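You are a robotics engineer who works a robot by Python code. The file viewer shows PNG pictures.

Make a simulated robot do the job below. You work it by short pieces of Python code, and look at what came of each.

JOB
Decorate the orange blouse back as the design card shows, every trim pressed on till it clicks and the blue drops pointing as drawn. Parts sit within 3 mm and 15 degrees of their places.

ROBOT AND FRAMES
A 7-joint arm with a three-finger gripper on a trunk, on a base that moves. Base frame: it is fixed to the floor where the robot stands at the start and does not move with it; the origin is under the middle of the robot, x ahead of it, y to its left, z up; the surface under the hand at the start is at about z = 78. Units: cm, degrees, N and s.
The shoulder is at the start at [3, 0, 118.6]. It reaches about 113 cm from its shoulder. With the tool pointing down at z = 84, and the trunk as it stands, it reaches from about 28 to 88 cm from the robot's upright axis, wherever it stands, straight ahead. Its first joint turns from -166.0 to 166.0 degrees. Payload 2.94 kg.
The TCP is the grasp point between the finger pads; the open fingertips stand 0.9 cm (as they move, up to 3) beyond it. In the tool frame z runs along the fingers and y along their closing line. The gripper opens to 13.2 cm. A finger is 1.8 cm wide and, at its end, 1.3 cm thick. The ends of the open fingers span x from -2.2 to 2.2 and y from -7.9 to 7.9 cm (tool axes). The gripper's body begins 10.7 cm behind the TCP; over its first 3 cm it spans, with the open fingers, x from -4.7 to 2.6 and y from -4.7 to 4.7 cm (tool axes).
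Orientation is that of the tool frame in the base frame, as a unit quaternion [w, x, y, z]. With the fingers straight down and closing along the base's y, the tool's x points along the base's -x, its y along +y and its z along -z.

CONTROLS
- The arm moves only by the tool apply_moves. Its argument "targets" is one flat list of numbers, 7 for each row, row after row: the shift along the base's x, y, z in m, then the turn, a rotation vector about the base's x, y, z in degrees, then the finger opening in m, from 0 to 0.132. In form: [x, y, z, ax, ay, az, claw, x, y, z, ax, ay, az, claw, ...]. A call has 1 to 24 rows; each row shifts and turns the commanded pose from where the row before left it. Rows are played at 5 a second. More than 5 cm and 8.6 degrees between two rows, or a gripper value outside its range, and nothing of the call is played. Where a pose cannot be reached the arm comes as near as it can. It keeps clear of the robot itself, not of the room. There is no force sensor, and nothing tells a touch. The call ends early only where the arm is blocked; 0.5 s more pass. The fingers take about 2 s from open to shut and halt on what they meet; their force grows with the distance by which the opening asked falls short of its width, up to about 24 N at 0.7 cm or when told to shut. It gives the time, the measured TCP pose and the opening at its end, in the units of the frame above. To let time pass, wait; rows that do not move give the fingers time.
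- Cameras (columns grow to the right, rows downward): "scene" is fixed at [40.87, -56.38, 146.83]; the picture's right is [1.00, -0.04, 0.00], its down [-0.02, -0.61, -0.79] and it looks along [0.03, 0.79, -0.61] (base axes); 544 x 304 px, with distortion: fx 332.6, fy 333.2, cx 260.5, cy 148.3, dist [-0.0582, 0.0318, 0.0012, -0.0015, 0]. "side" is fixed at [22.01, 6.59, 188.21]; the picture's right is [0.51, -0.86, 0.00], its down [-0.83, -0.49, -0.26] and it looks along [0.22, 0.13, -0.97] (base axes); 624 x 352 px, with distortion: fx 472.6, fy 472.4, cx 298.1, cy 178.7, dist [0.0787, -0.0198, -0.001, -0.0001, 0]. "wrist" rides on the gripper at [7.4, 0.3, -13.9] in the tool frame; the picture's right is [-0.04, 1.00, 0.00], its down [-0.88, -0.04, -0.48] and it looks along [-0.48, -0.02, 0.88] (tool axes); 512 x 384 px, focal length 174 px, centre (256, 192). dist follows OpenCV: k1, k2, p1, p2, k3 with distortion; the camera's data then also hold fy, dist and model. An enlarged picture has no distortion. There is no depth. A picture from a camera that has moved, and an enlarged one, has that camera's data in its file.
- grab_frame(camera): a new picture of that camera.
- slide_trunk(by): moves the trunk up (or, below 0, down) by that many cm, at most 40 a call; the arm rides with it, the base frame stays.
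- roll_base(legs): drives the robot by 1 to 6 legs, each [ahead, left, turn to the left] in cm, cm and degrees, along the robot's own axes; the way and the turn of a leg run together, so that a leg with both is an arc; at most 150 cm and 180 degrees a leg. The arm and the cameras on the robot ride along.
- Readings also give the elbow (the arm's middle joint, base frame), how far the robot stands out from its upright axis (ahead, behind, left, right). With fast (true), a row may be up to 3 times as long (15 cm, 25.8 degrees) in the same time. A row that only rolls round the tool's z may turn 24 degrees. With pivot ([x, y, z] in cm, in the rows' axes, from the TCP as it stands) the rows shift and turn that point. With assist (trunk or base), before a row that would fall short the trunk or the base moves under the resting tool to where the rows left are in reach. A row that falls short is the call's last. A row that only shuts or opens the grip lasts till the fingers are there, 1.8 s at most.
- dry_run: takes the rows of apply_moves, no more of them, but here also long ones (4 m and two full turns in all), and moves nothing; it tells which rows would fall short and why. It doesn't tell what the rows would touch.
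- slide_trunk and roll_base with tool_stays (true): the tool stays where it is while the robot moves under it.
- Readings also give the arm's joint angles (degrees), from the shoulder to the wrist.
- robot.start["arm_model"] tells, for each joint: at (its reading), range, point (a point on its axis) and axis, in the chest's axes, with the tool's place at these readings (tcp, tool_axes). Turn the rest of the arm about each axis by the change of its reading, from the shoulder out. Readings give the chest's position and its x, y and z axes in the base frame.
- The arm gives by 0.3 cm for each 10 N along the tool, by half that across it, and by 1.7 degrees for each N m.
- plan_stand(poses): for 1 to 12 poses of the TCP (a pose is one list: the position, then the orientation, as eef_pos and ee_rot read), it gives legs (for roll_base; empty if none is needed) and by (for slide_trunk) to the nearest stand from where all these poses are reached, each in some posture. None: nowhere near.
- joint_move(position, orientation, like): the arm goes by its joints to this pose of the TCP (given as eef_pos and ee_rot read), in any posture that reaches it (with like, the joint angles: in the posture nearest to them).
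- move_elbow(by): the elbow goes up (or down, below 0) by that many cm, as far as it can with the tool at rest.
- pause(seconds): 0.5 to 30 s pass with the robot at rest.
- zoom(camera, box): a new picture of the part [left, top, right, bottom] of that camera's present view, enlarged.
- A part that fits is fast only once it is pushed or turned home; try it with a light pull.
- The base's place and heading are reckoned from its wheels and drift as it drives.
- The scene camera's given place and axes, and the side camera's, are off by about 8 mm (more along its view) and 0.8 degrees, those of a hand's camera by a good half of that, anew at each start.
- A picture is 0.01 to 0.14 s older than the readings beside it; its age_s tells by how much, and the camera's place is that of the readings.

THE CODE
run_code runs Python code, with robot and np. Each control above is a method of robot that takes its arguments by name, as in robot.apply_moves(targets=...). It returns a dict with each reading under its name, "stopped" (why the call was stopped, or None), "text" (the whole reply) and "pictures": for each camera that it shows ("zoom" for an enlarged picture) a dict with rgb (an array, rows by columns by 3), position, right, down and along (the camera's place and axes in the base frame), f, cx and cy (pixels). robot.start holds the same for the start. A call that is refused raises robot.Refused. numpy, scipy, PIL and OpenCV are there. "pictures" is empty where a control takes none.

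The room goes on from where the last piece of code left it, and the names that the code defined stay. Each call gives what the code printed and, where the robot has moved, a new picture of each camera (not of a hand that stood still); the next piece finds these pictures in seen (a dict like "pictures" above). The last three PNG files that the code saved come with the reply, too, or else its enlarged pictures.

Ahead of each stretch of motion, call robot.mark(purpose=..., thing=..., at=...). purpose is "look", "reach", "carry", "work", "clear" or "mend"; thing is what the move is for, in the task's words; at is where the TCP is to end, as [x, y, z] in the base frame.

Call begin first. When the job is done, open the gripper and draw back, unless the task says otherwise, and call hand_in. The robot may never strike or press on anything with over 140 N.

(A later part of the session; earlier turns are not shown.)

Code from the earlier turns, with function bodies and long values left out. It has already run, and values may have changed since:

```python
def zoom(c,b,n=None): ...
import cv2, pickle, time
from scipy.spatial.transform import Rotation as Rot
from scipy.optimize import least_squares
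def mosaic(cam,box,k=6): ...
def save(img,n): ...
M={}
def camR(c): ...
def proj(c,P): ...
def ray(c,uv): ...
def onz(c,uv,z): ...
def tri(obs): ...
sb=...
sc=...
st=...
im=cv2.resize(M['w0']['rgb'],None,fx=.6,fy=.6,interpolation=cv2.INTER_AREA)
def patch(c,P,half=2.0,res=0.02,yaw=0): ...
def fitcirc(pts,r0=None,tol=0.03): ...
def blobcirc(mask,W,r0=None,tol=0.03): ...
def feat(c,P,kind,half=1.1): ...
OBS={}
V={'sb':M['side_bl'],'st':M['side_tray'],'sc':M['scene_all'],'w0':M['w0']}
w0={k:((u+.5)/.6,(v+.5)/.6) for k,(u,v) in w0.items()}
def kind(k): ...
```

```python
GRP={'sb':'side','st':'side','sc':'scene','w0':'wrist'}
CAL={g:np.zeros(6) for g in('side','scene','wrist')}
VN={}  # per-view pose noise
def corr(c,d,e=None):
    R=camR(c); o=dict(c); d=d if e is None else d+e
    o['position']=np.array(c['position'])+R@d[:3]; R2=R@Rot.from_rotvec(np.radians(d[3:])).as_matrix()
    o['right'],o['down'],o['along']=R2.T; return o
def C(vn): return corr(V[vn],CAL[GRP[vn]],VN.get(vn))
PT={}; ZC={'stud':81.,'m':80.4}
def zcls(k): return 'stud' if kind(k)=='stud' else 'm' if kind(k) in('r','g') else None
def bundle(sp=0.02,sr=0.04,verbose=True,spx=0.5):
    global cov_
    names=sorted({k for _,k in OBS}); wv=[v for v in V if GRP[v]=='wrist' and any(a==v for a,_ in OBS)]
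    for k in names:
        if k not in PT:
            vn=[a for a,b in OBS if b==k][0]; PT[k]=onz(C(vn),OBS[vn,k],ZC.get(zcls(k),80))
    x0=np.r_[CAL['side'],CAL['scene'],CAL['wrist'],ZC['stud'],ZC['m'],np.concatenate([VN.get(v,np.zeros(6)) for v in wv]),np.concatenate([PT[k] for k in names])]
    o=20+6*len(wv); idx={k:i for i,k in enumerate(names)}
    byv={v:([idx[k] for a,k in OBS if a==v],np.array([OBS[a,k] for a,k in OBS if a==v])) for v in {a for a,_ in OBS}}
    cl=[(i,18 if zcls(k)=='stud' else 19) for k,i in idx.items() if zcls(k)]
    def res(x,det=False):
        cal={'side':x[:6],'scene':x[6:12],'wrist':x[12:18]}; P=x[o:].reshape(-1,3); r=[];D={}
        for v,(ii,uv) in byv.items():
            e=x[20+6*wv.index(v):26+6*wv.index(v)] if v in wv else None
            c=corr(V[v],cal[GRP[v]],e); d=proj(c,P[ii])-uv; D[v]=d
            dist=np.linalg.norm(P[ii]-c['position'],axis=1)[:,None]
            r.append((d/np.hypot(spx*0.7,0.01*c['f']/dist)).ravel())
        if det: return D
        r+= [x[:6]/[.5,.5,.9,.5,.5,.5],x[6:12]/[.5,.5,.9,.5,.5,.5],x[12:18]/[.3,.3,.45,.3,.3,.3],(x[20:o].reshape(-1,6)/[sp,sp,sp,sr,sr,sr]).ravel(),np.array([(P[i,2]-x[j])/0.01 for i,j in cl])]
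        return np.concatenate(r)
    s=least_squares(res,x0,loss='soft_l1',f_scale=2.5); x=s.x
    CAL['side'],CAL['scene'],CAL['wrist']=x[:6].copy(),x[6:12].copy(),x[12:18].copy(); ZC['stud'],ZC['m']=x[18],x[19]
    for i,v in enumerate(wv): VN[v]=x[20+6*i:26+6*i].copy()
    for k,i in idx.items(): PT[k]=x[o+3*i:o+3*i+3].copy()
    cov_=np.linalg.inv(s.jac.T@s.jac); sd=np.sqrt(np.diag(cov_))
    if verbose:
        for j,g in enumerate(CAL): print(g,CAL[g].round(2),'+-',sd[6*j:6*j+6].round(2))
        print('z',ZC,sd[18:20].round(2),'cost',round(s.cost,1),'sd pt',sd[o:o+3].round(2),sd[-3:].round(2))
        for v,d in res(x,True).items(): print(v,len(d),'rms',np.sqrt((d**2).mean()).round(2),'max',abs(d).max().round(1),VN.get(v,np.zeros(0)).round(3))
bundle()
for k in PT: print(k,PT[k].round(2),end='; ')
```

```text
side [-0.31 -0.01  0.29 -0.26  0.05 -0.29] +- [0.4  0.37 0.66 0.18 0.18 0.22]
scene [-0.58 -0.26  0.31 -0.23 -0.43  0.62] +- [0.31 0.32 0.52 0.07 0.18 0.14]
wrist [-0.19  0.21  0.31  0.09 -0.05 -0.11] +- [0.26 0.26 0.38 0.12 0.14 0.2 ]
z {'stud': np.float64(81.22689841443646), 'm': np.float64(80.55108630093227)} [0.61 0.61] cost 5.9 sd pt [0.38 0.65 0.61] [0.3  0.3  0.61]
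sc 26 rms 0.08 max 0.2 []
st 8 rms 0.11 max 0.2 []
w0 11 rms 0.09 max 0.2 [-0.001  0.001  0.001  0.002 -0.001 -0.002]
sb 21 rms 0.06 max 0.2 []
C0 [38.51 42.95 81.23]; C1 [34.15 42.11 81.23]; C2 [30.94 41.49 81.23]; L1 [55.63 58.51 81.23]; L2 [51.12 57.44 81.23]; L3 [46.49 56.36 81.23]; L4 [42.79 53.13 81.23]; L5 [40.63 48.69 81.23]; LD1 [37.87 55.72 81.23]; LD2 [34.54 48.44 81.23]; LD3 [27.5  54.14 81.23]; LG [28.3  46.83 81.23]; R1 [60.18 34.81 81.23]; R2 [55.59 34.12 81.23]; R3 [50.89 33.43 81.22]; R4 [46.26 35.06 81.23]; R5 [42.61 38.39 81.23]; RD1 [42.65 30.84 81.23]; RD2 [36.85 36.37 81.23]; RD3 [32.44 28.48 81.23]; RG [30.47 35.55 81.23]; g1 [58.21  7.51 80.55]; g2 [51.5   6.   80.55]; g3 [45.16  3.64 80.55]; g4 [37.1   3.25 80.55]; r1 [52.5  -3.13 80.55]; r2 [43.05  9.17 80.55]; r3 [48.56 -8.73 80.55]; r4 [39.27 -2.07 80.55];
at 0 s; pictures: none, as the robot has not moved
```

```python
cd=dict(L1=(500,236),L2=(471,322),L3=(442,406),L4=(462,492),L5=(517,564),C0=(593,645),C1=(562,711),C2=(541,757),LG=(428,746),RG=(633,814),R5=(715,629),R4=(815,607),R3=(901,554),R2=(949,475),R1=(998,394))
src=np.array(list(cd.values()),float); dst=np.array([PT[k][:2] for k in cd])
Hc,_=cv2.findHomography(src,dst)
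ap=lambda H,p:cv2.perspectiveTransform(np.array(p,float).reshape(-1,1,2),H).reshape(-1,2)
print('resid',np.abs(ap(Hc,src)-dst).max())
im=M['side_card']['rgb'].astype(int); m=((im[...,2]-im[...,0])>10).astype(np.uint8)
cs,_=cv2.findContours(m,cv2.RETR_EXTERNAL,cv2.CHAIN_APPROX_NONE)
DIR={}
for c in cs:
    if cv2.contourArea(c)<900: continue
    p=ap(Hc,c[:,0]); f=fitcirc(p,None,0.04); cen=f[0]
    k=min([k for k in PT if 'D' in k],key=lambda k:np.linalg.norm(PT[k][:2]-cen))
    d=np.linalg.norm(p-cen,axis=1); tip=p[d>d.max()-0.15].mean(0)
    DIR[k]=np.degrees(np.arctan2(*(tip-cen)[::-1]))
    print(k,(cen-PT[k][:2]).round(2),round(f[1],2),round(d.max(),2),round(DIR[k],1))
ax=PT['C0']-PT['C2']; print('axis',np.degrees(np.arctan2(ax[1],ax[0])))
V['scard']=M['side_card'];GRP['scard']='side';V['ccard']=M['scene_card'];GRP['ccard']='scene'
for a,b in [((1014,1008),(386,1198)),((500,236),(372,261)),((998,394),(639,514)),((827,916),(294,994)),((209,710),(27,579))]:
    print(tri([(C('scard'),a),(C('ccard'),b)]))
# trims in the tray, rectified
T0={k:onz(C('st'),uv,80.4) for k,uv in dict(p1=(693,257),p2=(347,467),p3=(600,694),p4=(184,782),b1=(382,156),b2=(214,475),gold=(966,368),d1=(366,353),d2=(799,348),d3=(610,499),d4=(922,605),d5=(660,935),d6=(810,912)).items()}
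rows=[]
for vn in['st','sc','w0']:
    rows.append(np.hstack([patch(C(vn),T0[k],2.6,0.025)[0] for k in['d1','d3','d5','p3','b2','gold']]+[patch(C(vn),PT['r1'],2.6,0.025)[0]]))
save(np.vstack(rows),'tr')
```

```text
resid 0.04672040541952782
RD3 [0.02 0.03] 1.04 2.38 10.4
RD2 [-0.02  0.01] 1.03 2.4 -123.5
RD1 [-0.03 -0.  ] 1.03 2.36 -123.8
LD3 [ 0.03 -0.01] 1.04 2.38 11.0
LD2 [-0.02 -0.01] 1.02 2.37 145.6
LD1 [-0.04 -0.01] 1.03 2.34 145.6
axis 10.9073563815827
(array([ 72.58686684, -17.49624843,  79.56572136]), [np.float64(0.01887393473934102), np.float64(0.018873934739329207)])
(array([ 78.73476188,  13.65558506, 100.46100495]), [np.float64(0.02438516250641126), np.float64(0.0243851625063953)])
(array([ 82.0355662 ,  -3.36704241, 100.40277036]), [np.float64(0.014329298269936556), np.float64(0.01432929826992105)])
(array([71.69046184, -9.37826316, 80.82787399]), [np.float64(0.028378871437852653), np.float64(0.0283788714378259)])
(array([66.90503798, 15.44116993, 80.89850199]), [np.float64(0.040281450191992835), np.float64(0.04028145019197909)])
at 0 s; pictures: tr.png
```

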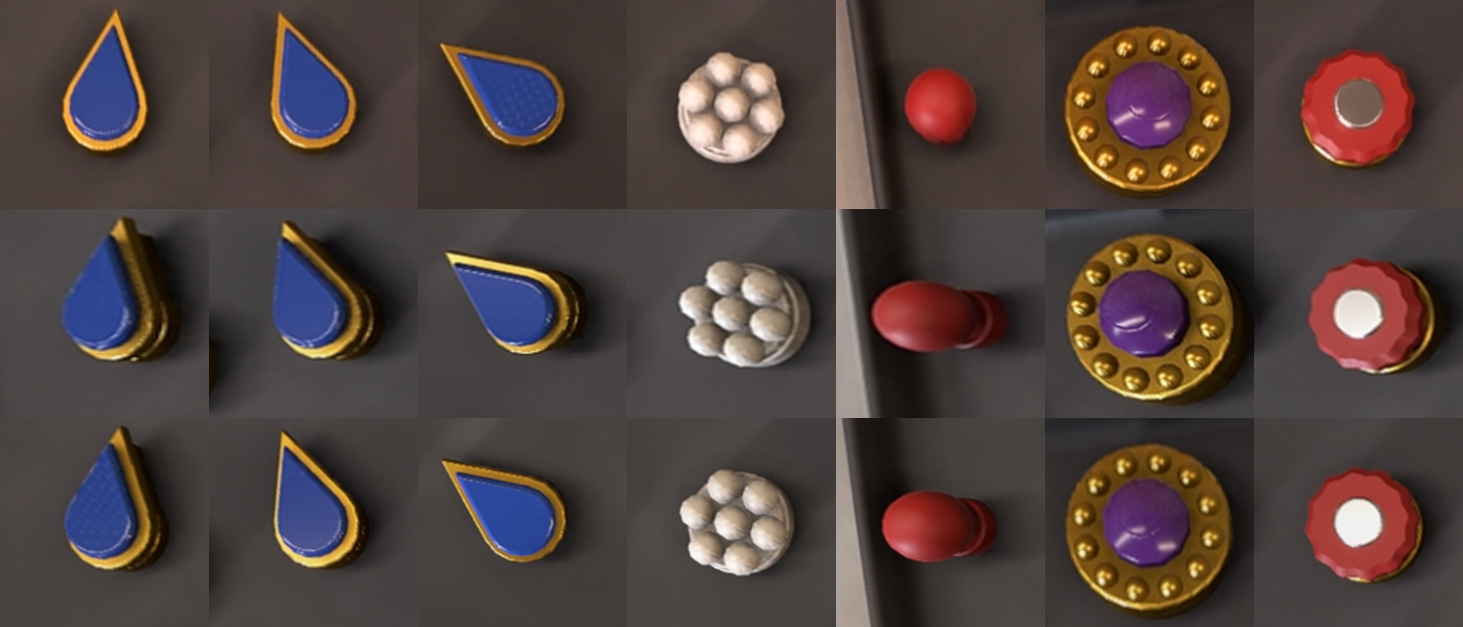

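```python
DIR=dict(LD3=10.9,RD3=10.9,LD1=145.9,LD2=145.9,RD1=-124.1,RD2=-124.1)
def crop(c,P,half=3.0,n=360):
    # view turned towards P, no distortion, world-up is up
    a=np.array(P)-c['position']; D=np.linalg.norm(a); a/=D
    r=np.cross(a,[0,0,1.]); r/=np.linalg.norm(r); d=np.cross(a,r)
    g=np.linspace(-half,half,n); X,Y=np.meshgrid(g,g)
    W=np.array(P)+X[...,None]*r+Y[...,None]*d
    uv=proj(c,W.reshape(-1,3)).reshape(n,n,2).astype(np.float32)
    return cv2.remap(c['rgb'],uv[...,0],uv[...,1],cv2.INTER_CUBIC),np.degrees(np.arcsin(-a[2]))
ims=[crop(C('sc'),P,2.4,384) for P in [T0['d5'],T0['d1'],T0['p4'],T0['b2'],T0['gold'],PT['r2'],PT['RD3'],T0['d6']]]
print([round(e,1) for _,e in ims])
save(np.vstack([np.hstack([i for i,_ in ims[:4]]),np.hstack([i for i,_ in ims[4:]])]),'prof')
```

```text
[np.float64(54.1), np.float64(43.8), np.float64(45.1), np.float64(43.1), np.float64(51.1), np.float64(45.5), np.float64(37.7), np.float64(56.6)]
at 0 s; pictures: prof.png
```

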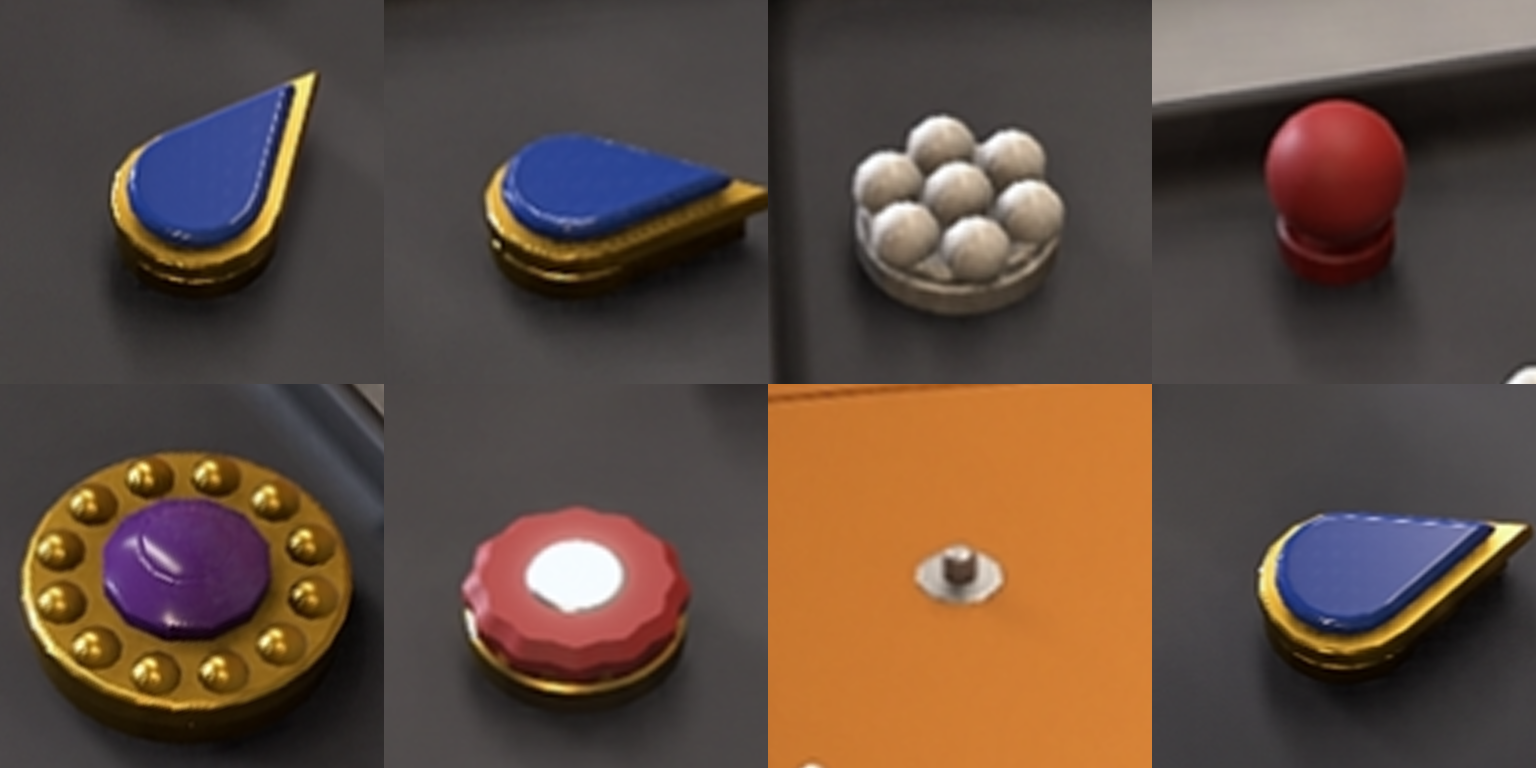

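```python
CMD=dict(p=np.array(robot.start['eef_pos'],float),yaw=0.,g=13.2)
LOG=[]; LAST=robot.start
def yaw_of(q):
    R=Rot.from_quat([q[1],q[2],q[3],q[0]]).as_matrix(); return np.degrees(np.arctan2(-R[1,0],-R[0,0])),np.degrees(R[:2,2])
def play(P,quiet=False):
    """P: rows of absolute [x,y,z,yaw,grip] in cm/deg"""
    global LAST
    P=np.array(P,float); assert len(P)<=24
    prev=np.r_[CMD['p'],CMD['yaw']]; rows=[]
    for p in P:
        d=p[:4]-prev; prev=p[:4]
        assert np.linalg.norm(d[:3])<=5 and abs(d[3])<=8.6,(d,)
        rows+=[d[0]/100,d[1]/100,d[2]/100,0,0,d[3],min(p[4],13.2)/100]
    r=robot.apply_moves(targets=[float(v) for v in rows]); LAST=r
    CMD.update(p=P[-1,:3].copy(),yaw=P[-1,3],g=P[-1,4])
    e=np.array(r['eef_pos'])-CMD['p']; y,t=yaw_of(r['ee_rot'])
    LOG.append((r['time'],P[-1].copy(),np.array(r['eef_pos']),r['ee_rot'],r['gripper_width']))
    if not quiet: print('t',r['time'],'cmd',P[-1].round(2),'err',e.round(2),'yawerr',round((y-CMD['yaw']+180)%360-180,2),'tilt',t.round(2),'w',r['gripper_width'],'stop',r['stopped'])
    if r['stopped']: print(r['text']); raise RuntimeError('stopped')
    return r
def ease(n):
    s=np.arange(1,n+1)/n; return s*s*(3-2*s)
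def line(p,yaw=None,g=None,n=4,prof=None):
    a=np.r_[CMD['p'],CMD['yaw']]; b=np.r_[p,CMD['yaw'] if yaw is None else yaw]; g=CMD['g'] if g is None else g
    s=ease(n) if prof is None else np.array(prof)
    return [np.r_[a+(b-a)*u,g] for u in s]
robot.mark(purpose='reach',thing='red mirror trim',at=[48.56,-8.73,82.5])
r=play(line([48.56,-8.73,88.5],67,4.6,12)); print(r['text'])
```

```text
t 3.9 cmd [48.56 -8.73 88.5  67.    4.6 ] err [-0.18  0.2   0.23] yawerr -0.0 tilt [-0.1  -0.06] w 4.6 stop None
time: 3.9
eef_pos: [48.38, -8.53, 88.73]
ee_rot: [-0.001, -0.552, 0.834, 0.0]
gripper_width: 4.6
joint angles: [10.9, 13.2, 36.7, 105.6, 0.0, 24.4, -77.9]
elbow: [27.41, -4.69, 151.35]
joints allow a turn about the tool's z of: [250.0, -90.0]
trunk travel left (down, up): [-25.0, 29.0]
robot x, y, heading: [0.22, -0.4, -0.0]
stands out: [54.2, 27.0, 30.1, 27.0]
chest position: [0.52, -0.02, 118.53]
chest axes: [[1.0, 0.0, -0.004], [0.0, 1.0, -0.0002], [0.004, 0.0002, 1.0]]
at 4 s; pictures: scene, wrist, side
```

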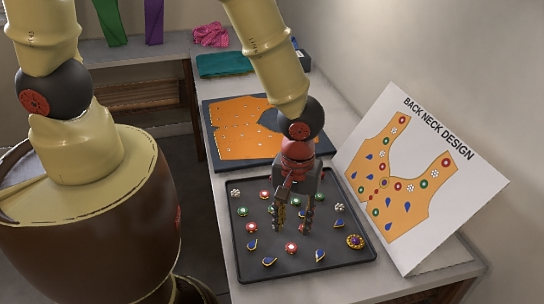

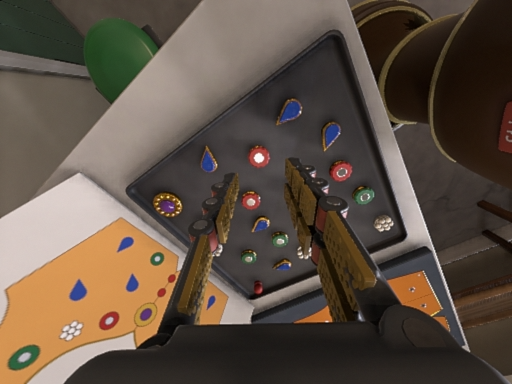

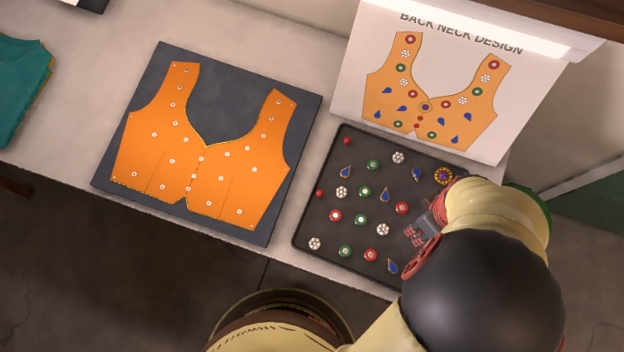

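```python
V['w1']=mosaic('wrist',[150,90,400,300]); GRP['w1']='wrist'
V['sc1']=mosaic('scene',[255,160,345,260]); GRP['sc1']='scene'
POSE={'w0':robot.start,'w1':LAST}
save(V['w1'],'w1'); save(cv2.resize(V['sc1']['rgb'],None,fx=2,fy=2,interpolation=cv2.INTER_CUBIC),'sc1')
print(V['w1']['position'],V['w1']['rgb'].shape)
```

```text
[ 45.2  -15.26 102.56] (1286, 1531, 3)
at 4 s; pictures: w1.png, sc1.png
```

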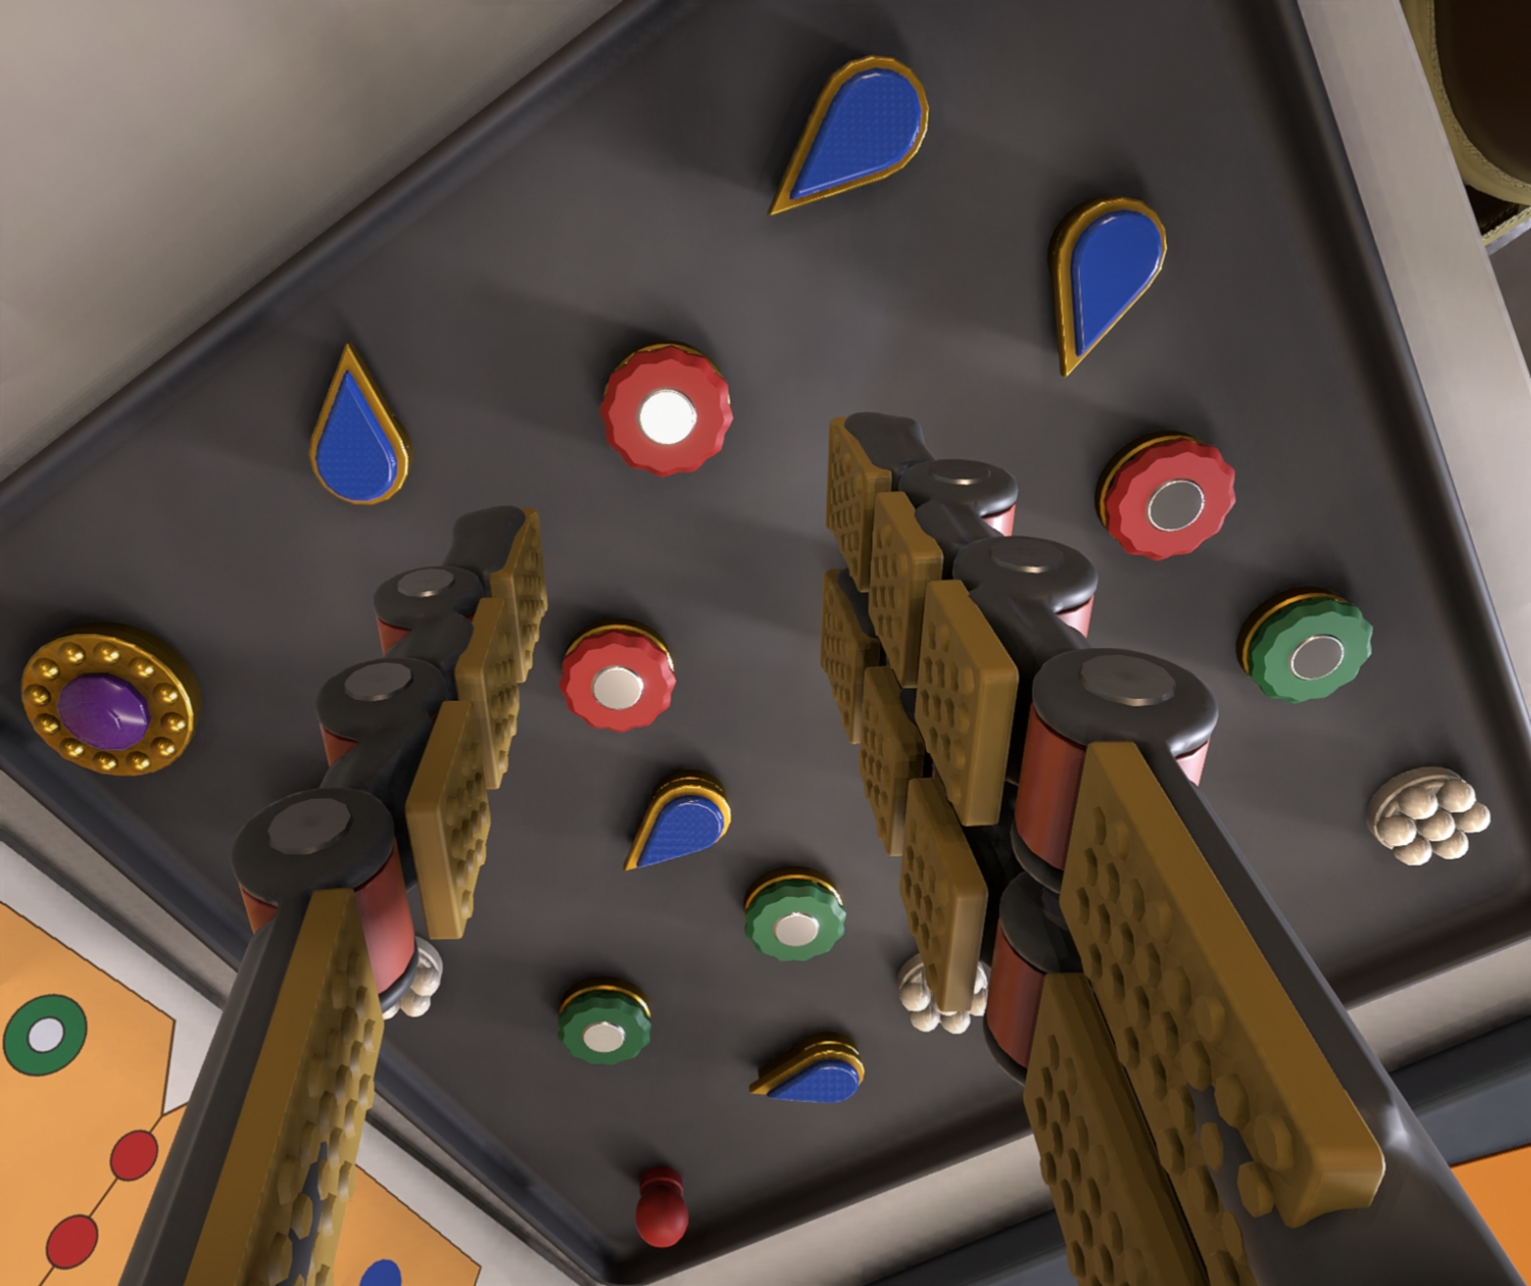

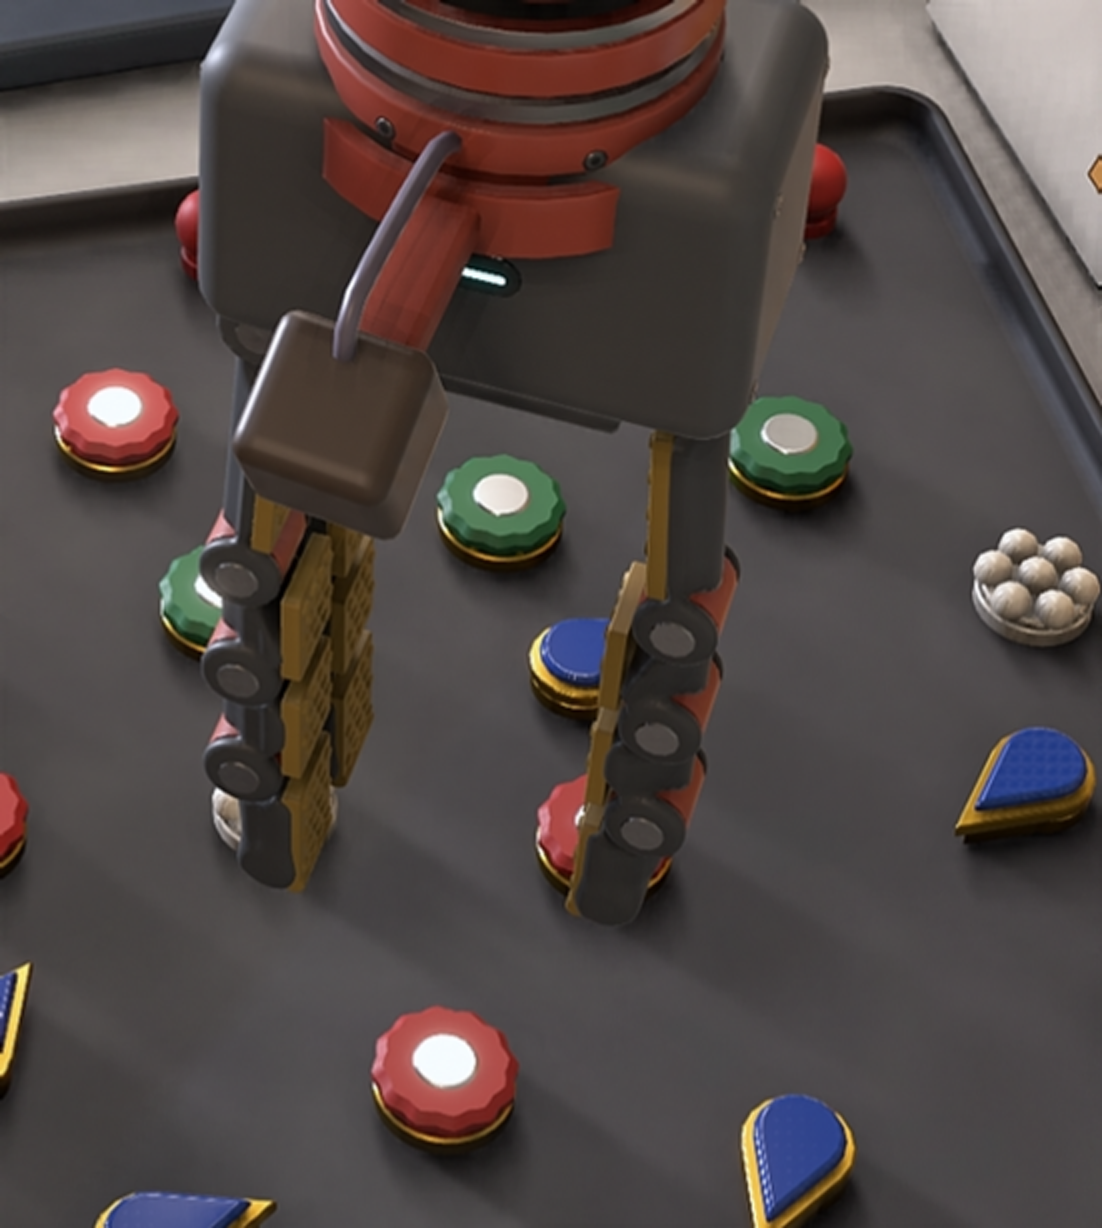

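```python
for k,uv in dict(r3=(668,416),r1=(617,687),r4=(1175,504),g4=(1317,657),g2=(796,929),g1=(603,1036)).items():
    f=feat(C('w1'),onz(C('w1'),uv,ZC['m']),kind(k)); OBS['w1',k]=proj(C('w1'),f[0])[0]; print(k,(OBS['w1',k]-uv).round(1),round(f[1],3),(f[0]-PT[k]).round(2))
bundle(sp=0.05,sr=0.05)
def toolR(r): q=r['ee_rot']; return Rot.from_quat([q[1],q[2],q[3],q[0]]).as_matrix()
def intool(r,P): return (np.array(P)-r['eef_pos'])@toolR(r)
FP=[('tip2',(833,420),(303,890)),('tip1',(538,510),(567,910)),('tip3',(826,572),(345,785)),('j2a',(961,474),(238,775)),('j2b',(1026,555),(236,679)),('j2c',(1127,679),(236,580)),('j1a',(425,582),(641,833)),('j1b',(378,682),(656,738)),('j1c',(309,825),(672,638))]
for n,a,b in FP:
    P,e=tri([(C('w1'),a),(C('sc1'),(np.array(b)-.5)/2)]); print(n,P.round(2),intool(LAST,P).round(2),np.round(e,2))
for vn in['w0','w1']:
    r=POSE[vn]; print(intool(r,V[vn]['position']).round(3),(toolR(r).T@camR(V[vn])).round(4).tolist())
print(PT['r3'],PT['L5'])
```

```text
r3 [-1.6  0.6] 0.621 [-0.44 -0.07  0.  ]
r1 [0.4 0.3] 0.613 [-0.5  -0.13  0.  ]
r4 [-0.   1.2] 0.615 [-0.36 -0.16  0.  ]
g4 [-1.1 -0.2] 0.621 [-0.34 -0.22  0.  ]
g2 [-0.2 -0.1] 0.633 [-0.48 -0.21  0.  ]
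g1 [0.3 0.4] 0.641 [-0.53 -0.21  0.  ]
side [-0.39  0.15 -0.56 -0.29  0.   -0.29] +- [0.31 0.33 0.43 0.16 0.16 0.22]
scene [-0.79  0.02 -0.48 -0.21 -0.44  0.62] +- [0.19 0.26 0.3  0.06 0.18 0.14]
wrist [-0.53  0.05  0.25  0.11 -0.03 -0.09] +- [0.08 0.16 0.29 0.09 0.12 0.2 ]
z {'stud': np.float64(80.77995248817791), 'm': np.float64(80.09040448127736)} [0.38 0.38] cost 9.0 sd pt [0.24 0.29 0.38] [0.09 0.1  0.38]
sb 21 rms 0.06 max 0.2 []
w1 6 rms 0.17 max 0.3 [-0.011  0.014 -0.016  0.003  0.003  0.023]
sc 26 rms 0.08 max 0.2 []
st 8 rms 0.13 max 0.3 []
w0 11 rms 0.1 max 0.2 [-0.001 -0.012  0.019  0.    -0.004 -0.026]
tip2 [45.4  -9.63 86.39] [2.17 2.31 2.35] [0.04 0.04]
tip1 [ 50.25 -10.2   86.2 ] [ 0.8  -2.37  2.52] [0.02 0.02]
tip3 [46.42 -7.25 86.4 ] [-0.42  2.3   2.33] [0.02 0.02]
j2a [44.21 -9.28 89.29] [ 2.32  3.54 -0.55] [0.01 0.01]
j2b [44.16 -9.29 91.9 ] [ 2.35  3.59 -3.16] [0. 0.]
j2c [44.12 -9.32 94.53] [ 2.41  3.62 -5.79] [0.02 0.02]
j1a [ 51.3  -10.89  89.22] [ 1.03 -3.61 -0.49] [0. 0.]
j1b [ 51.37 -10.89  91.79] [ 1.01 -3.68 -3.07] [0. 0.]
j1c [ 51.44 -10.91  94.39] [ 1.   -3.74 -5.67] [0.01 0.01]
[  7.4    0.42 -13.97] [[-0.0449, -0.8796, -0.4736], [0.999, -0.0401, -0.0201], [-0.0013, -0.474, 0.8805]]
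[  7.461   0.313 -13.817] [[-0.0437, -0.8785, -0.4757], [0.999, -0.0381, -0.0214], [0.0007, -0.4762, 0.8794]]
[48.40842463 -8.97687104 80.09007843] [40.37755592 49.09876892 80.78070308]
at 4 s; pictures: none, as the robot has not moved
```

```python
def sphere(c,P,r0,fn,half):
    # circle fit in a view turned toward P; returns pixel of the centre
    a=np.array(P)-c['position']; a/=np.linalg.norm(a); r=np.cross(a,[0,0,1.]); r/=np.linalg.norm(r); d=np.cross(a,r)
    n=int(2*half/0.02)+1; im,_=crop(c,P,half,n); im=cv2.GaussianBlur(im,(0,0),1).astype(float)
    g=np.linspace(-half,half,n); X,Y=np.meshgrid(g,g); W=np.stack([X,Y,0*X],-1)
    f=blobcirc(fn(im),W,r0)
    return proj(c,np.array(P)+f[0][0]*r+f[0][1]*d)[0],f[1],f[2]
redm=lambda im:(im[...,0]-im[...,1])/(im.sum(-1)+1)>0.2
TR={}
for k in['b1','b2']:
    P,_=tri([(C('st'),st[k]),(C('sc'),sc[k])]); o=[]
    for vn in['st','sc','w0']:
        u,r,q=sphere(C(vn),P,0.88,redm,1.5); o.append((C(vn),u)); print(k,vn,round(r,3),round(q,2))
    P,e=tri(o); print(k,P.round(2),np.round(e,3)); TR[k]=P
for k in['p2','p3','p4']:
    print(k,tri([(C('st'),st[k]),(C('sc'),sc[k])]))
for k,a,b in[('d4',(348,344),(729,1086)),('d5',(1066,376),(364,942)),('d6',(769,214),(488,1063)),('d3',(625,870),(691,773))]:
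    print(k,'tip',tri([(C('w1'),a),(C('sc'),b)]))
# overlay of rings at assumed heights on the close wrist view
def ring(c,img,P,r,col,sc_=1,off=(0,0)):
    t=np.linspace(0,2*np.pi,60); uv=(proj(c,np.array(P)+np.c_[r*np.cos(t),r*np.sin(t),0*t])-off)*sc_
    cv2.polylines(img,[np.round(uv*16).astype(np.int32)],True,col,1,cv2.LINE_AA,4)
ims=[]
for vn,P in [('w1',PT['g2']),('w1',PT['g1']),('w1',PT['g4']),('sc',PT['g2'])]:
    im,e=crop(C(vn),P,2.4,384); im=(255*(im/255.)**0.55).astype(np.uint8); ims.append(im); print(vn,round(e,1))
ims2=[]
for vn,P in [('w1',TR['b1']),('w1',onz(C('st'),st['p4'],79.85)),('w1',onz(C('st'),(610,499),80.)),('w1',onz(C('st'),st['gold'],80.2))]:
    im,e=crop(C(vn),P,2.4,384); im=(255*(im/255.)**0.55).astype(np.uint8); ims2.append(im); print(vn,round(e,1))
save(np.vstack([np.hstack(ims),np.hstack(ims2)]),'prof')
```

```text
b1 st 0.92 0.73
b1 sc 0.887 0.74
b1 w0 0.887 0.73
b1 [60.1  15.7  80.39] [0.011 0.009 0.005]
b2 st 0.931 0.82
b2 sc 0.918 0.71
b2 w0 0.905 0.7
b2 [45.44 14.91 80.42] [0.018 0.006 0.016]
p2 (array([48.45214345, 10.66182616, 79.94197188]), [np.float64(0.004022670027135941), np.float64(0.004022670027143629)])
p3 (array([45.65510336, -1.9228728 , 79.96565294]), [np.float64(0.009313869509878133), np.float64(0.009313869509874667)])
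p4 (array([34.7135349 ,  9.97538438, 80.03178723]), [np.float64(0.007446980733647412), np.float64(0.007446980733659495)])
d4 tip (array([ 53.89880566, -13.16968793,  79.62374873]), [np.float64(0.004851122718700419), np.float64(0.004851122718710378)])
d5 tip (array([40.36775993, -6.00592472, 79.70924962]), [np.float64(0.01714923949731662), np.float64(0.01714923949730086)])
d6 tip (array([ 44.88562732, -11.74499014,  79.63395551]), [np.float64(0.041136022831182), np.float64(0.041136022831178724)])
d3 tip (array([54.96315068,  2.3634264 , 79.52840007]), [np.float64(0.019889978571504152), np.float64(0.01988997857149546)])
w1 45.4
w1 40.7
w1 47.4
sc 46.5
w1 32.8
w1 39.2
w1 51.2
w1 48.3
at 4 s; pictures: prof.png
```

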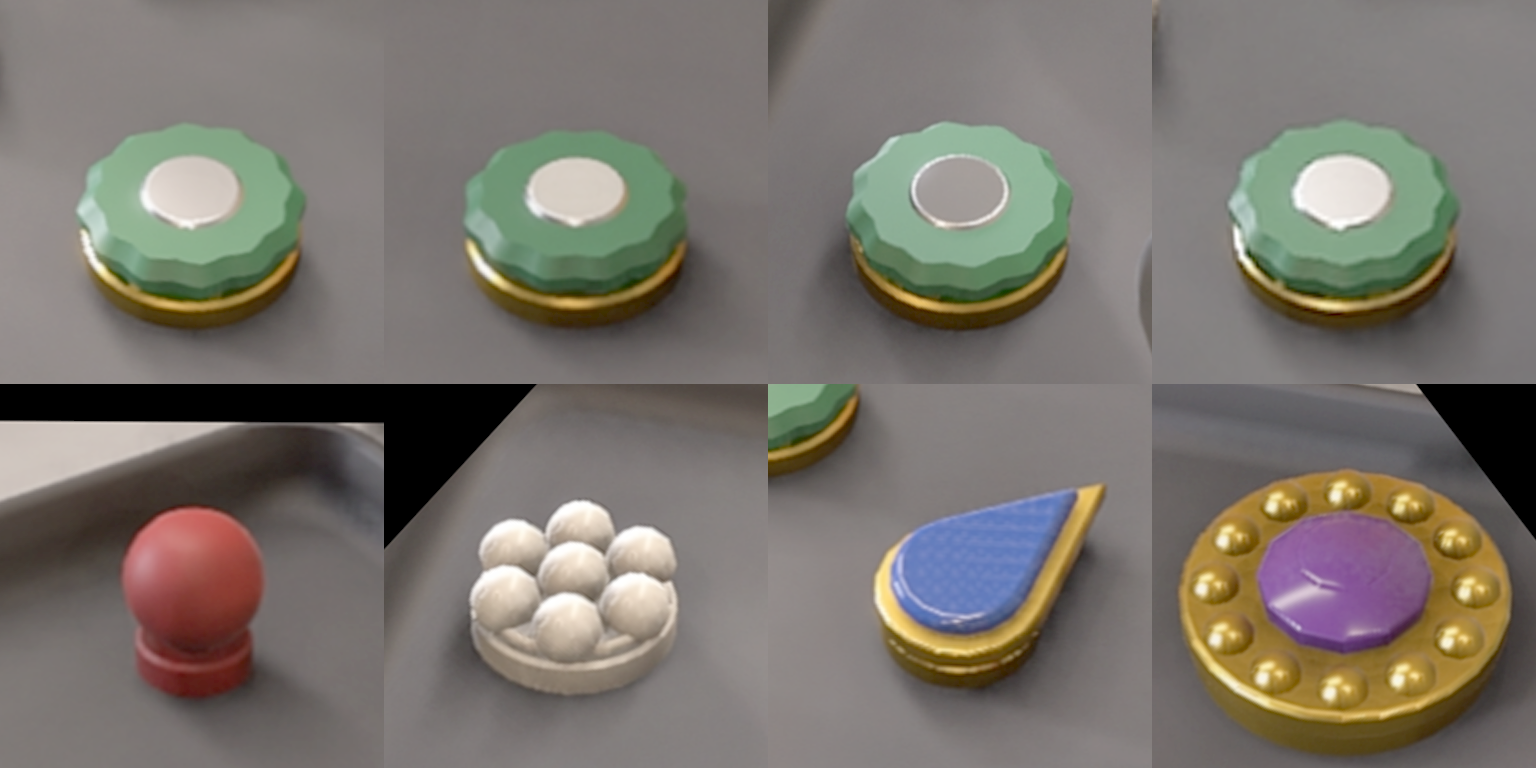

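```python
HE={}
def sethand():
    c=C('w1'); Rt=toolR(POSE['w1'])
    P=np.mean([tri([(c,a),(C('sc1'),(np.array(b)-.5)/2)])[0] for n,a,b in FP],0)
    if 'nom' not in HE: HE['nom']=intool(POSE['w1'],P)
    o=P-Rt@HE['nom']; HE['c']=(c['position']-o)@Rt; HE['R']=Rt.T@camR(c)
sethand(); print(HE)
def hand(c):
    Rt=camR(c)@HE['R'].T; return c['position']-Rt@HE['c'],Rt
def hyaw(Rt): return np.degrees(np.arctan2(-Rt[1,0],-Rt[0,0]))
TIP=2.48
floor=lambda:ZC['m']-0.97
NV=[1]
def wshot(box=[150,90,400,300]):
    NV[0]+=1; vn='w%d'%NV[0]; V[vn]=mosaic('wrist',box); GRP[vn]='wrist'; POSE[vn]=LAST; CM[vn]=dict(CMD); return vn
CM={}
OFF=hand(C('w1'))[0]-CMD['p']; print(OFF)
tgt=np.r_[PT['r3'][:2],floor()+0.25+TIP]
r=play(line(tgt-OFF,n=5))
vn=wshot(); save(V[vn],'w'); s=mosaic('scene',[255,215,345,265]); save(cv2.resize(s['rgb'],None,fx=2,fy=2,interpolation=cv2.INTER_CUBIC),'s')
print(tgt,hand(C(vn))[0],intool(LAST,V[vn]['position']))
```

```text
{'nom': array([ 1.40819386,  0.21830334, -1.2800653 ]), 'c': array([  7.31104048,  -0.23738555, -13.64183743]), 'R': array([[-0.04292742, -0.87953809, -0.47388815],
       [ 0.99907695, -0.0370426 , -0.02175073],
       [ 0.00157655, -0.47438443,  0.88031638]])}
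[-0.18  0.2   0.23]
t 5.3 cmd [48.59 -9.18 81.62 67.    4.6 ] err [-0.03  0.07  0.16] yawerr -0.0 tilt [-0.1  -0.06] w 4.6 stop None
[48.40842463 -8.97687104 81.85040448] [48.28780631 -9.01164511 81.82632036] [  7.46772507   0.55964537 -13.88695716]
at 5 s; pictures: scene, wrist, side, w.png, s.png
```

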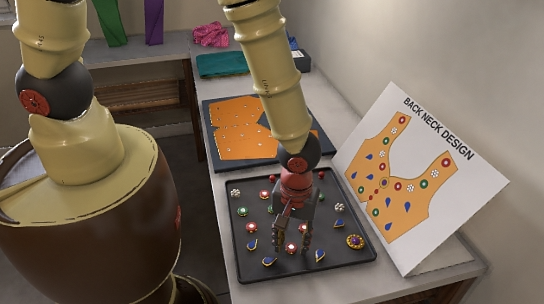

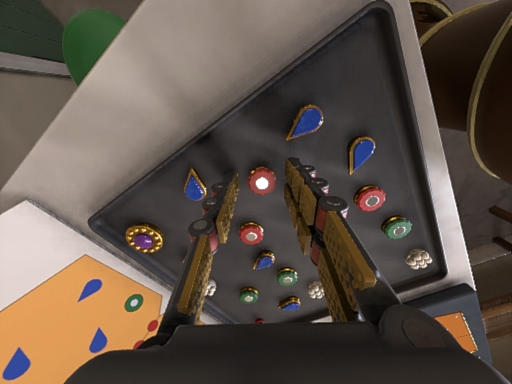

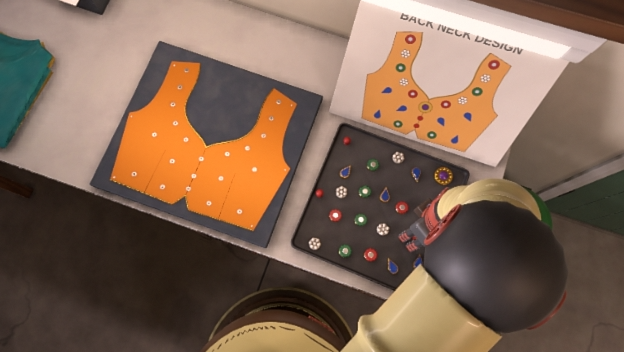

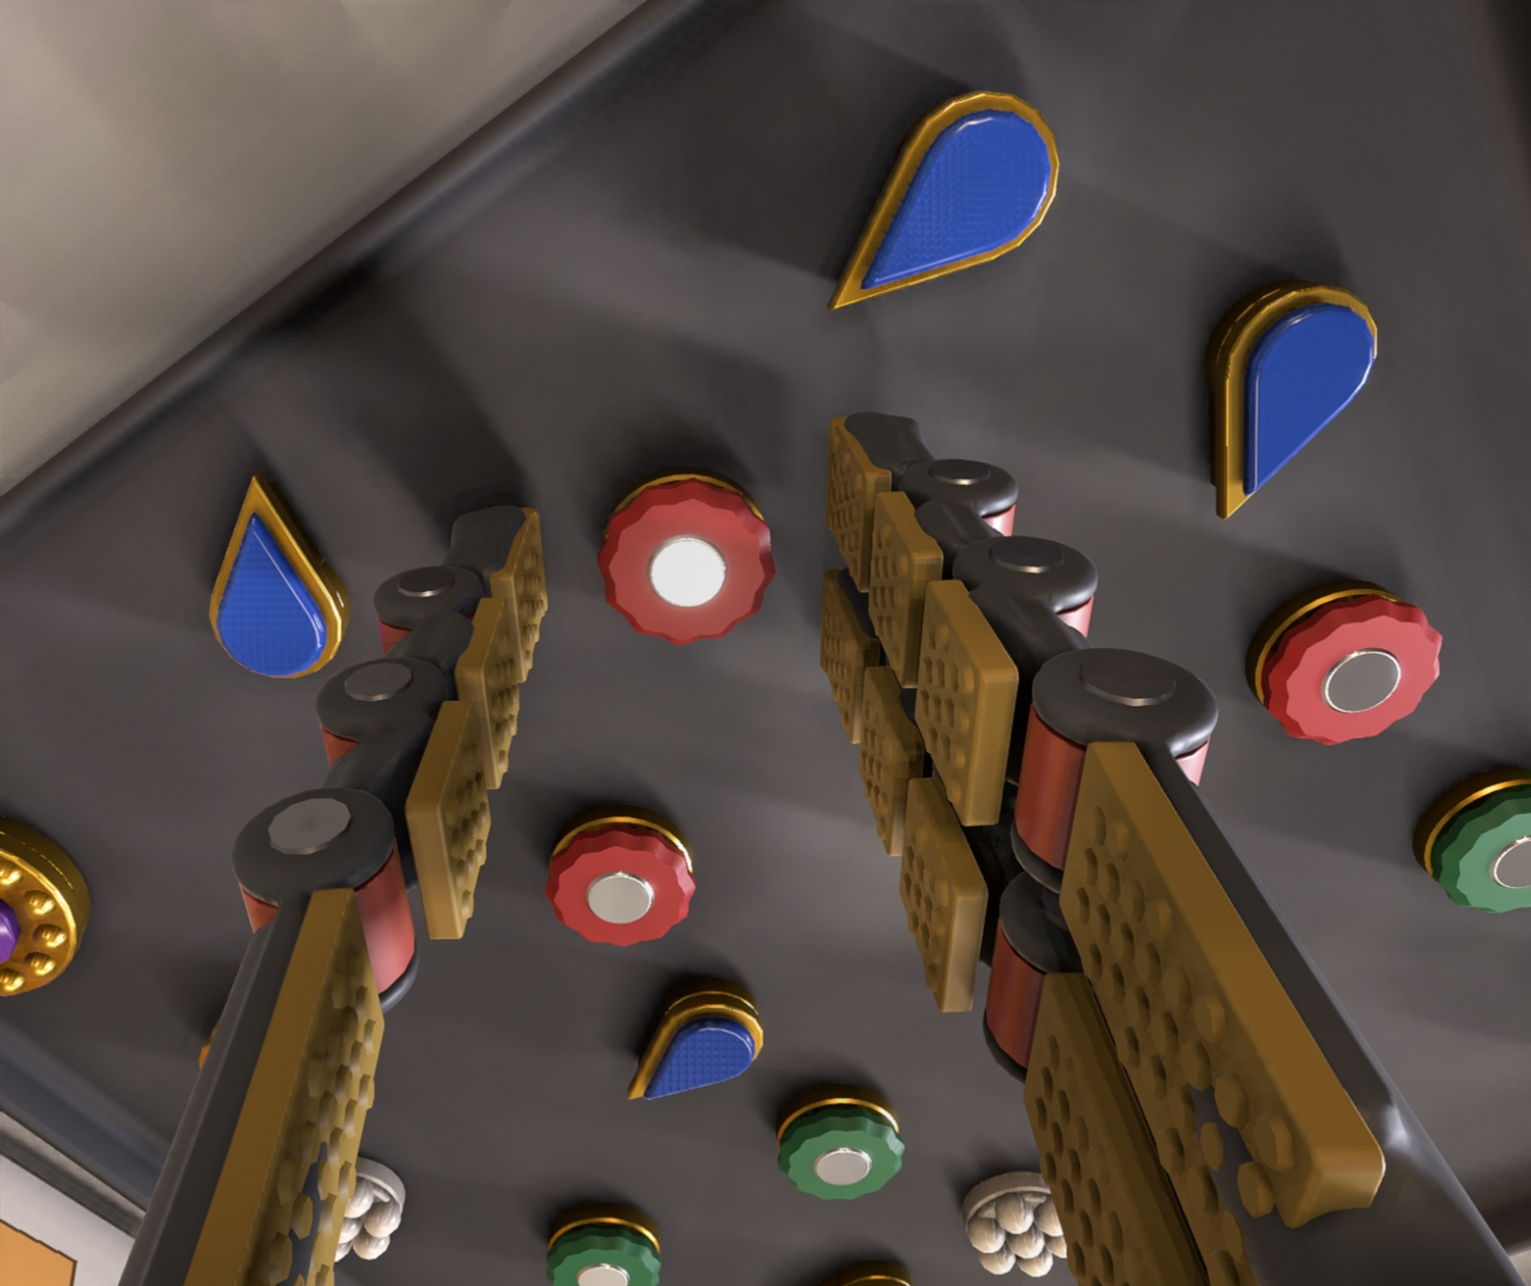

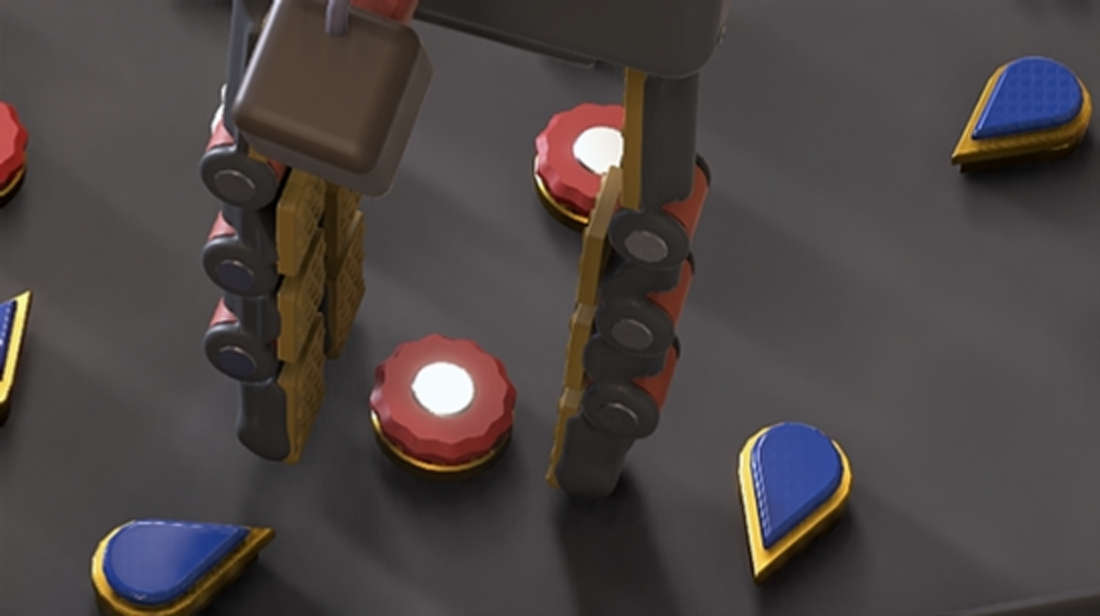

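```python
FIX={k:PT[k] for k in PT}   # usable landmarks: name -> kind by name, position
LM={k:(kind(k),k,0.) for k in PT}  # landmark -> (kind, PT key, dz)
def lmpos(k): kd,key,dz=LM[k]; return PT[key]+[0,0,dz]
def locate(vn,skip=(),add=True,verbose=True,qmin=0.72):
    VN.pop(vn,None); c=C(vn); ob=[]; h,w=c['rgb'].shape[:2]
    for k in LM:
        if k in skip: continue
        P=lmpos(k); q=(P-c['position'])@camR(c)
        if q[2]<5: continue
        u=proj(c,P)[0]
        if not(40<u[0]<w-40 and 40<u[1]<h-40): continue
        if ray(c,u)[2]>-0.5: continue
        f=feat(c,P,LM[k][0],1.25)
        r0=0.54 if LM[k][0]=='stud' else 0.625
        if f is None or f[2]<qmin or abs(f[1]-r0)>0.05 or np.linalg.norm(f[0]-P)>0.6: continue
        ob.append((k,P,proj(c,f[0])[0]))
    Ps=np.array([o[1] for o in ob]).reshape(-1,3); U=np.array([o[2] for o in ob]).reshape(-1,2)
    def res(e): return np.r_[((proj(corr(V[vn],CAL['wrist'],e),Ps)-U)/0.7).ravel() if len(ob) else [],e/[.1,.1,.1,.07,.07,.07]]
    s=least_squares(res,np.zeros(6),loss='soft_l1',f_scale=2.5); VN[vn]=s.x
    if add:
        for k,P,u in ob:
            if LM[k][2]==0: OBS[vn,k]=u
    p,Rt=hand(C(vn)); rr=res(s.x)[:-6]*0.7
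    if verbose: print(vn,[o[0] for o in ob],'max px',abs(rr).max().round(1) if len(ob) else None,'e',s.x.round(2),'hand',p.round(2),'hand-cmd',(p-CM[vn]['p']).round(2),'yaw',round(hyaw(Rt),2),'tilt',np.degrees(Rt[:2,2]).round(2))
    return p,Rt
locate('w2'); bundle(sp=0.08,sr=0.05); sethand(); print(HE['c'])
for vn in['w0','w1','w2']: print(vn,hand(C(vn))[0].round(2),POSE[vn]['eef_pos'])
p,Rt=hand(C('w2')); print('trim in hand',(PT['r3']-p)@Rt,'tip above floor',p[2]-TIP-floor())
```

```text
w2 ['g2', 'r1', 'r3', 'r4'] max px 0.4 e [-0.11  0.06  0.04  0.01 -0.03  0.06] hand [48.43 -9.   81.82] hand-cmd [-0.16  0.17  0.2 ] yaw 67.03 tilt [-0.18 -0.06]
side [-0.32  0.18 -0.48 -0.31 -0.   -0.29] +- [0.31 0.33 0.44 0.16 0.16 0.22]
scene [-0.8   0.03 -0.45 -0.21 -0.44  0.62] +- [0.2  0.26 0.31 0.06 0.18 0.14]
wrist [-0.57  0.06  0.22  0.13 -0.02 -0.06] +- [0.1  0.17 0.29 0.08 0.12 0.2 ]
z {'stud': np.float64(80.85375941271562), 'm': np.float64(80.16371211634304)} [0.37 0.37] cost 10.4 sd pt [0.25 0.29 0.37] [0.11 0.11 0.37]
sb 21 rms 0.06 max 0.1 []
w1 6 rms 0.15 max 0.3 [ 0.034 -0.006 -0.04   0.003  0.014  0.005]
sc 26 rms 0.08 max 0.2 []
st 8 rms 0.14 max 0.3 []
w0 11 rms 0.11 max 0.2 [-0.002 -0.028  0.038 -0.002  0.001 -0.043]
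w2 4 rms 0.14 max 0.2 [-0.068  0.04   0.009  0.003 -0.015  0.035]
[  7.30105792  -0.24595506 -13.63481058]
w0 [ 51.93 -15.48 104.89] [51.93, -15.58, 104.78]
w1 [48.35 -8.57 88.78] [48.38, -8.53, 88.73]
w2 [48.39 -9.04 81.88] [48.56, -9.11, 81.78]
trim in hand [-0.01324308  0.02039523  1.71390105] tip above floor 0.2039629426343481
at 5 s; pictures: none, as the robot has not moved
```

```python
def grip(g,n=1): return play([np.r_[CMD['p'],CMD['yaw'],g]]*n)
grip(2.0,1)
vn=wshot(); locate(vn,skip=['r3'],add=False)
s=robot.zoom(camera='scene',box=[250,215,340,266])['pictures']['zoom']; save(cv2.resize(s['rgb'],None,fx=2,fy=2,interpolation=cv2.INTER_CUBIC),'s')
save(V[vn]['rgb'][300:800,400:1100],'w')
f=feat(C(vn),PT['r3'],'r'); p,Rt=hand(C(vn)); print(f,(f[0]-p)@Rt)
```

```text
t 6.8 cmd [48.59 -9.18 81.62 67.    2.  ] err [-0.03  0.09  0.21] yawerr -0.0 tilt [-0.35 -0.09] w 2.84 stop None
w3 ['g2', 'r1', 'r4'] max px 0.2 e [ 0.02 -0.09 -0.08  0.02  0.   -0.01] hand [48.39 -9.02 81.91] hand-cmd [-0.19  0.16  0.29] yaw 67.04 tilt [-0.3  -0.05]
(array([48.38133881, -9.00651194, 80.16380559]), np.float64(0.6656513990517489), np.float64(1.0103882792699344)) [-0.0085837   0.00697909  1.7447214 ]
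at 7 s; pictures: scene, wrist, side, s.png, w.png
```

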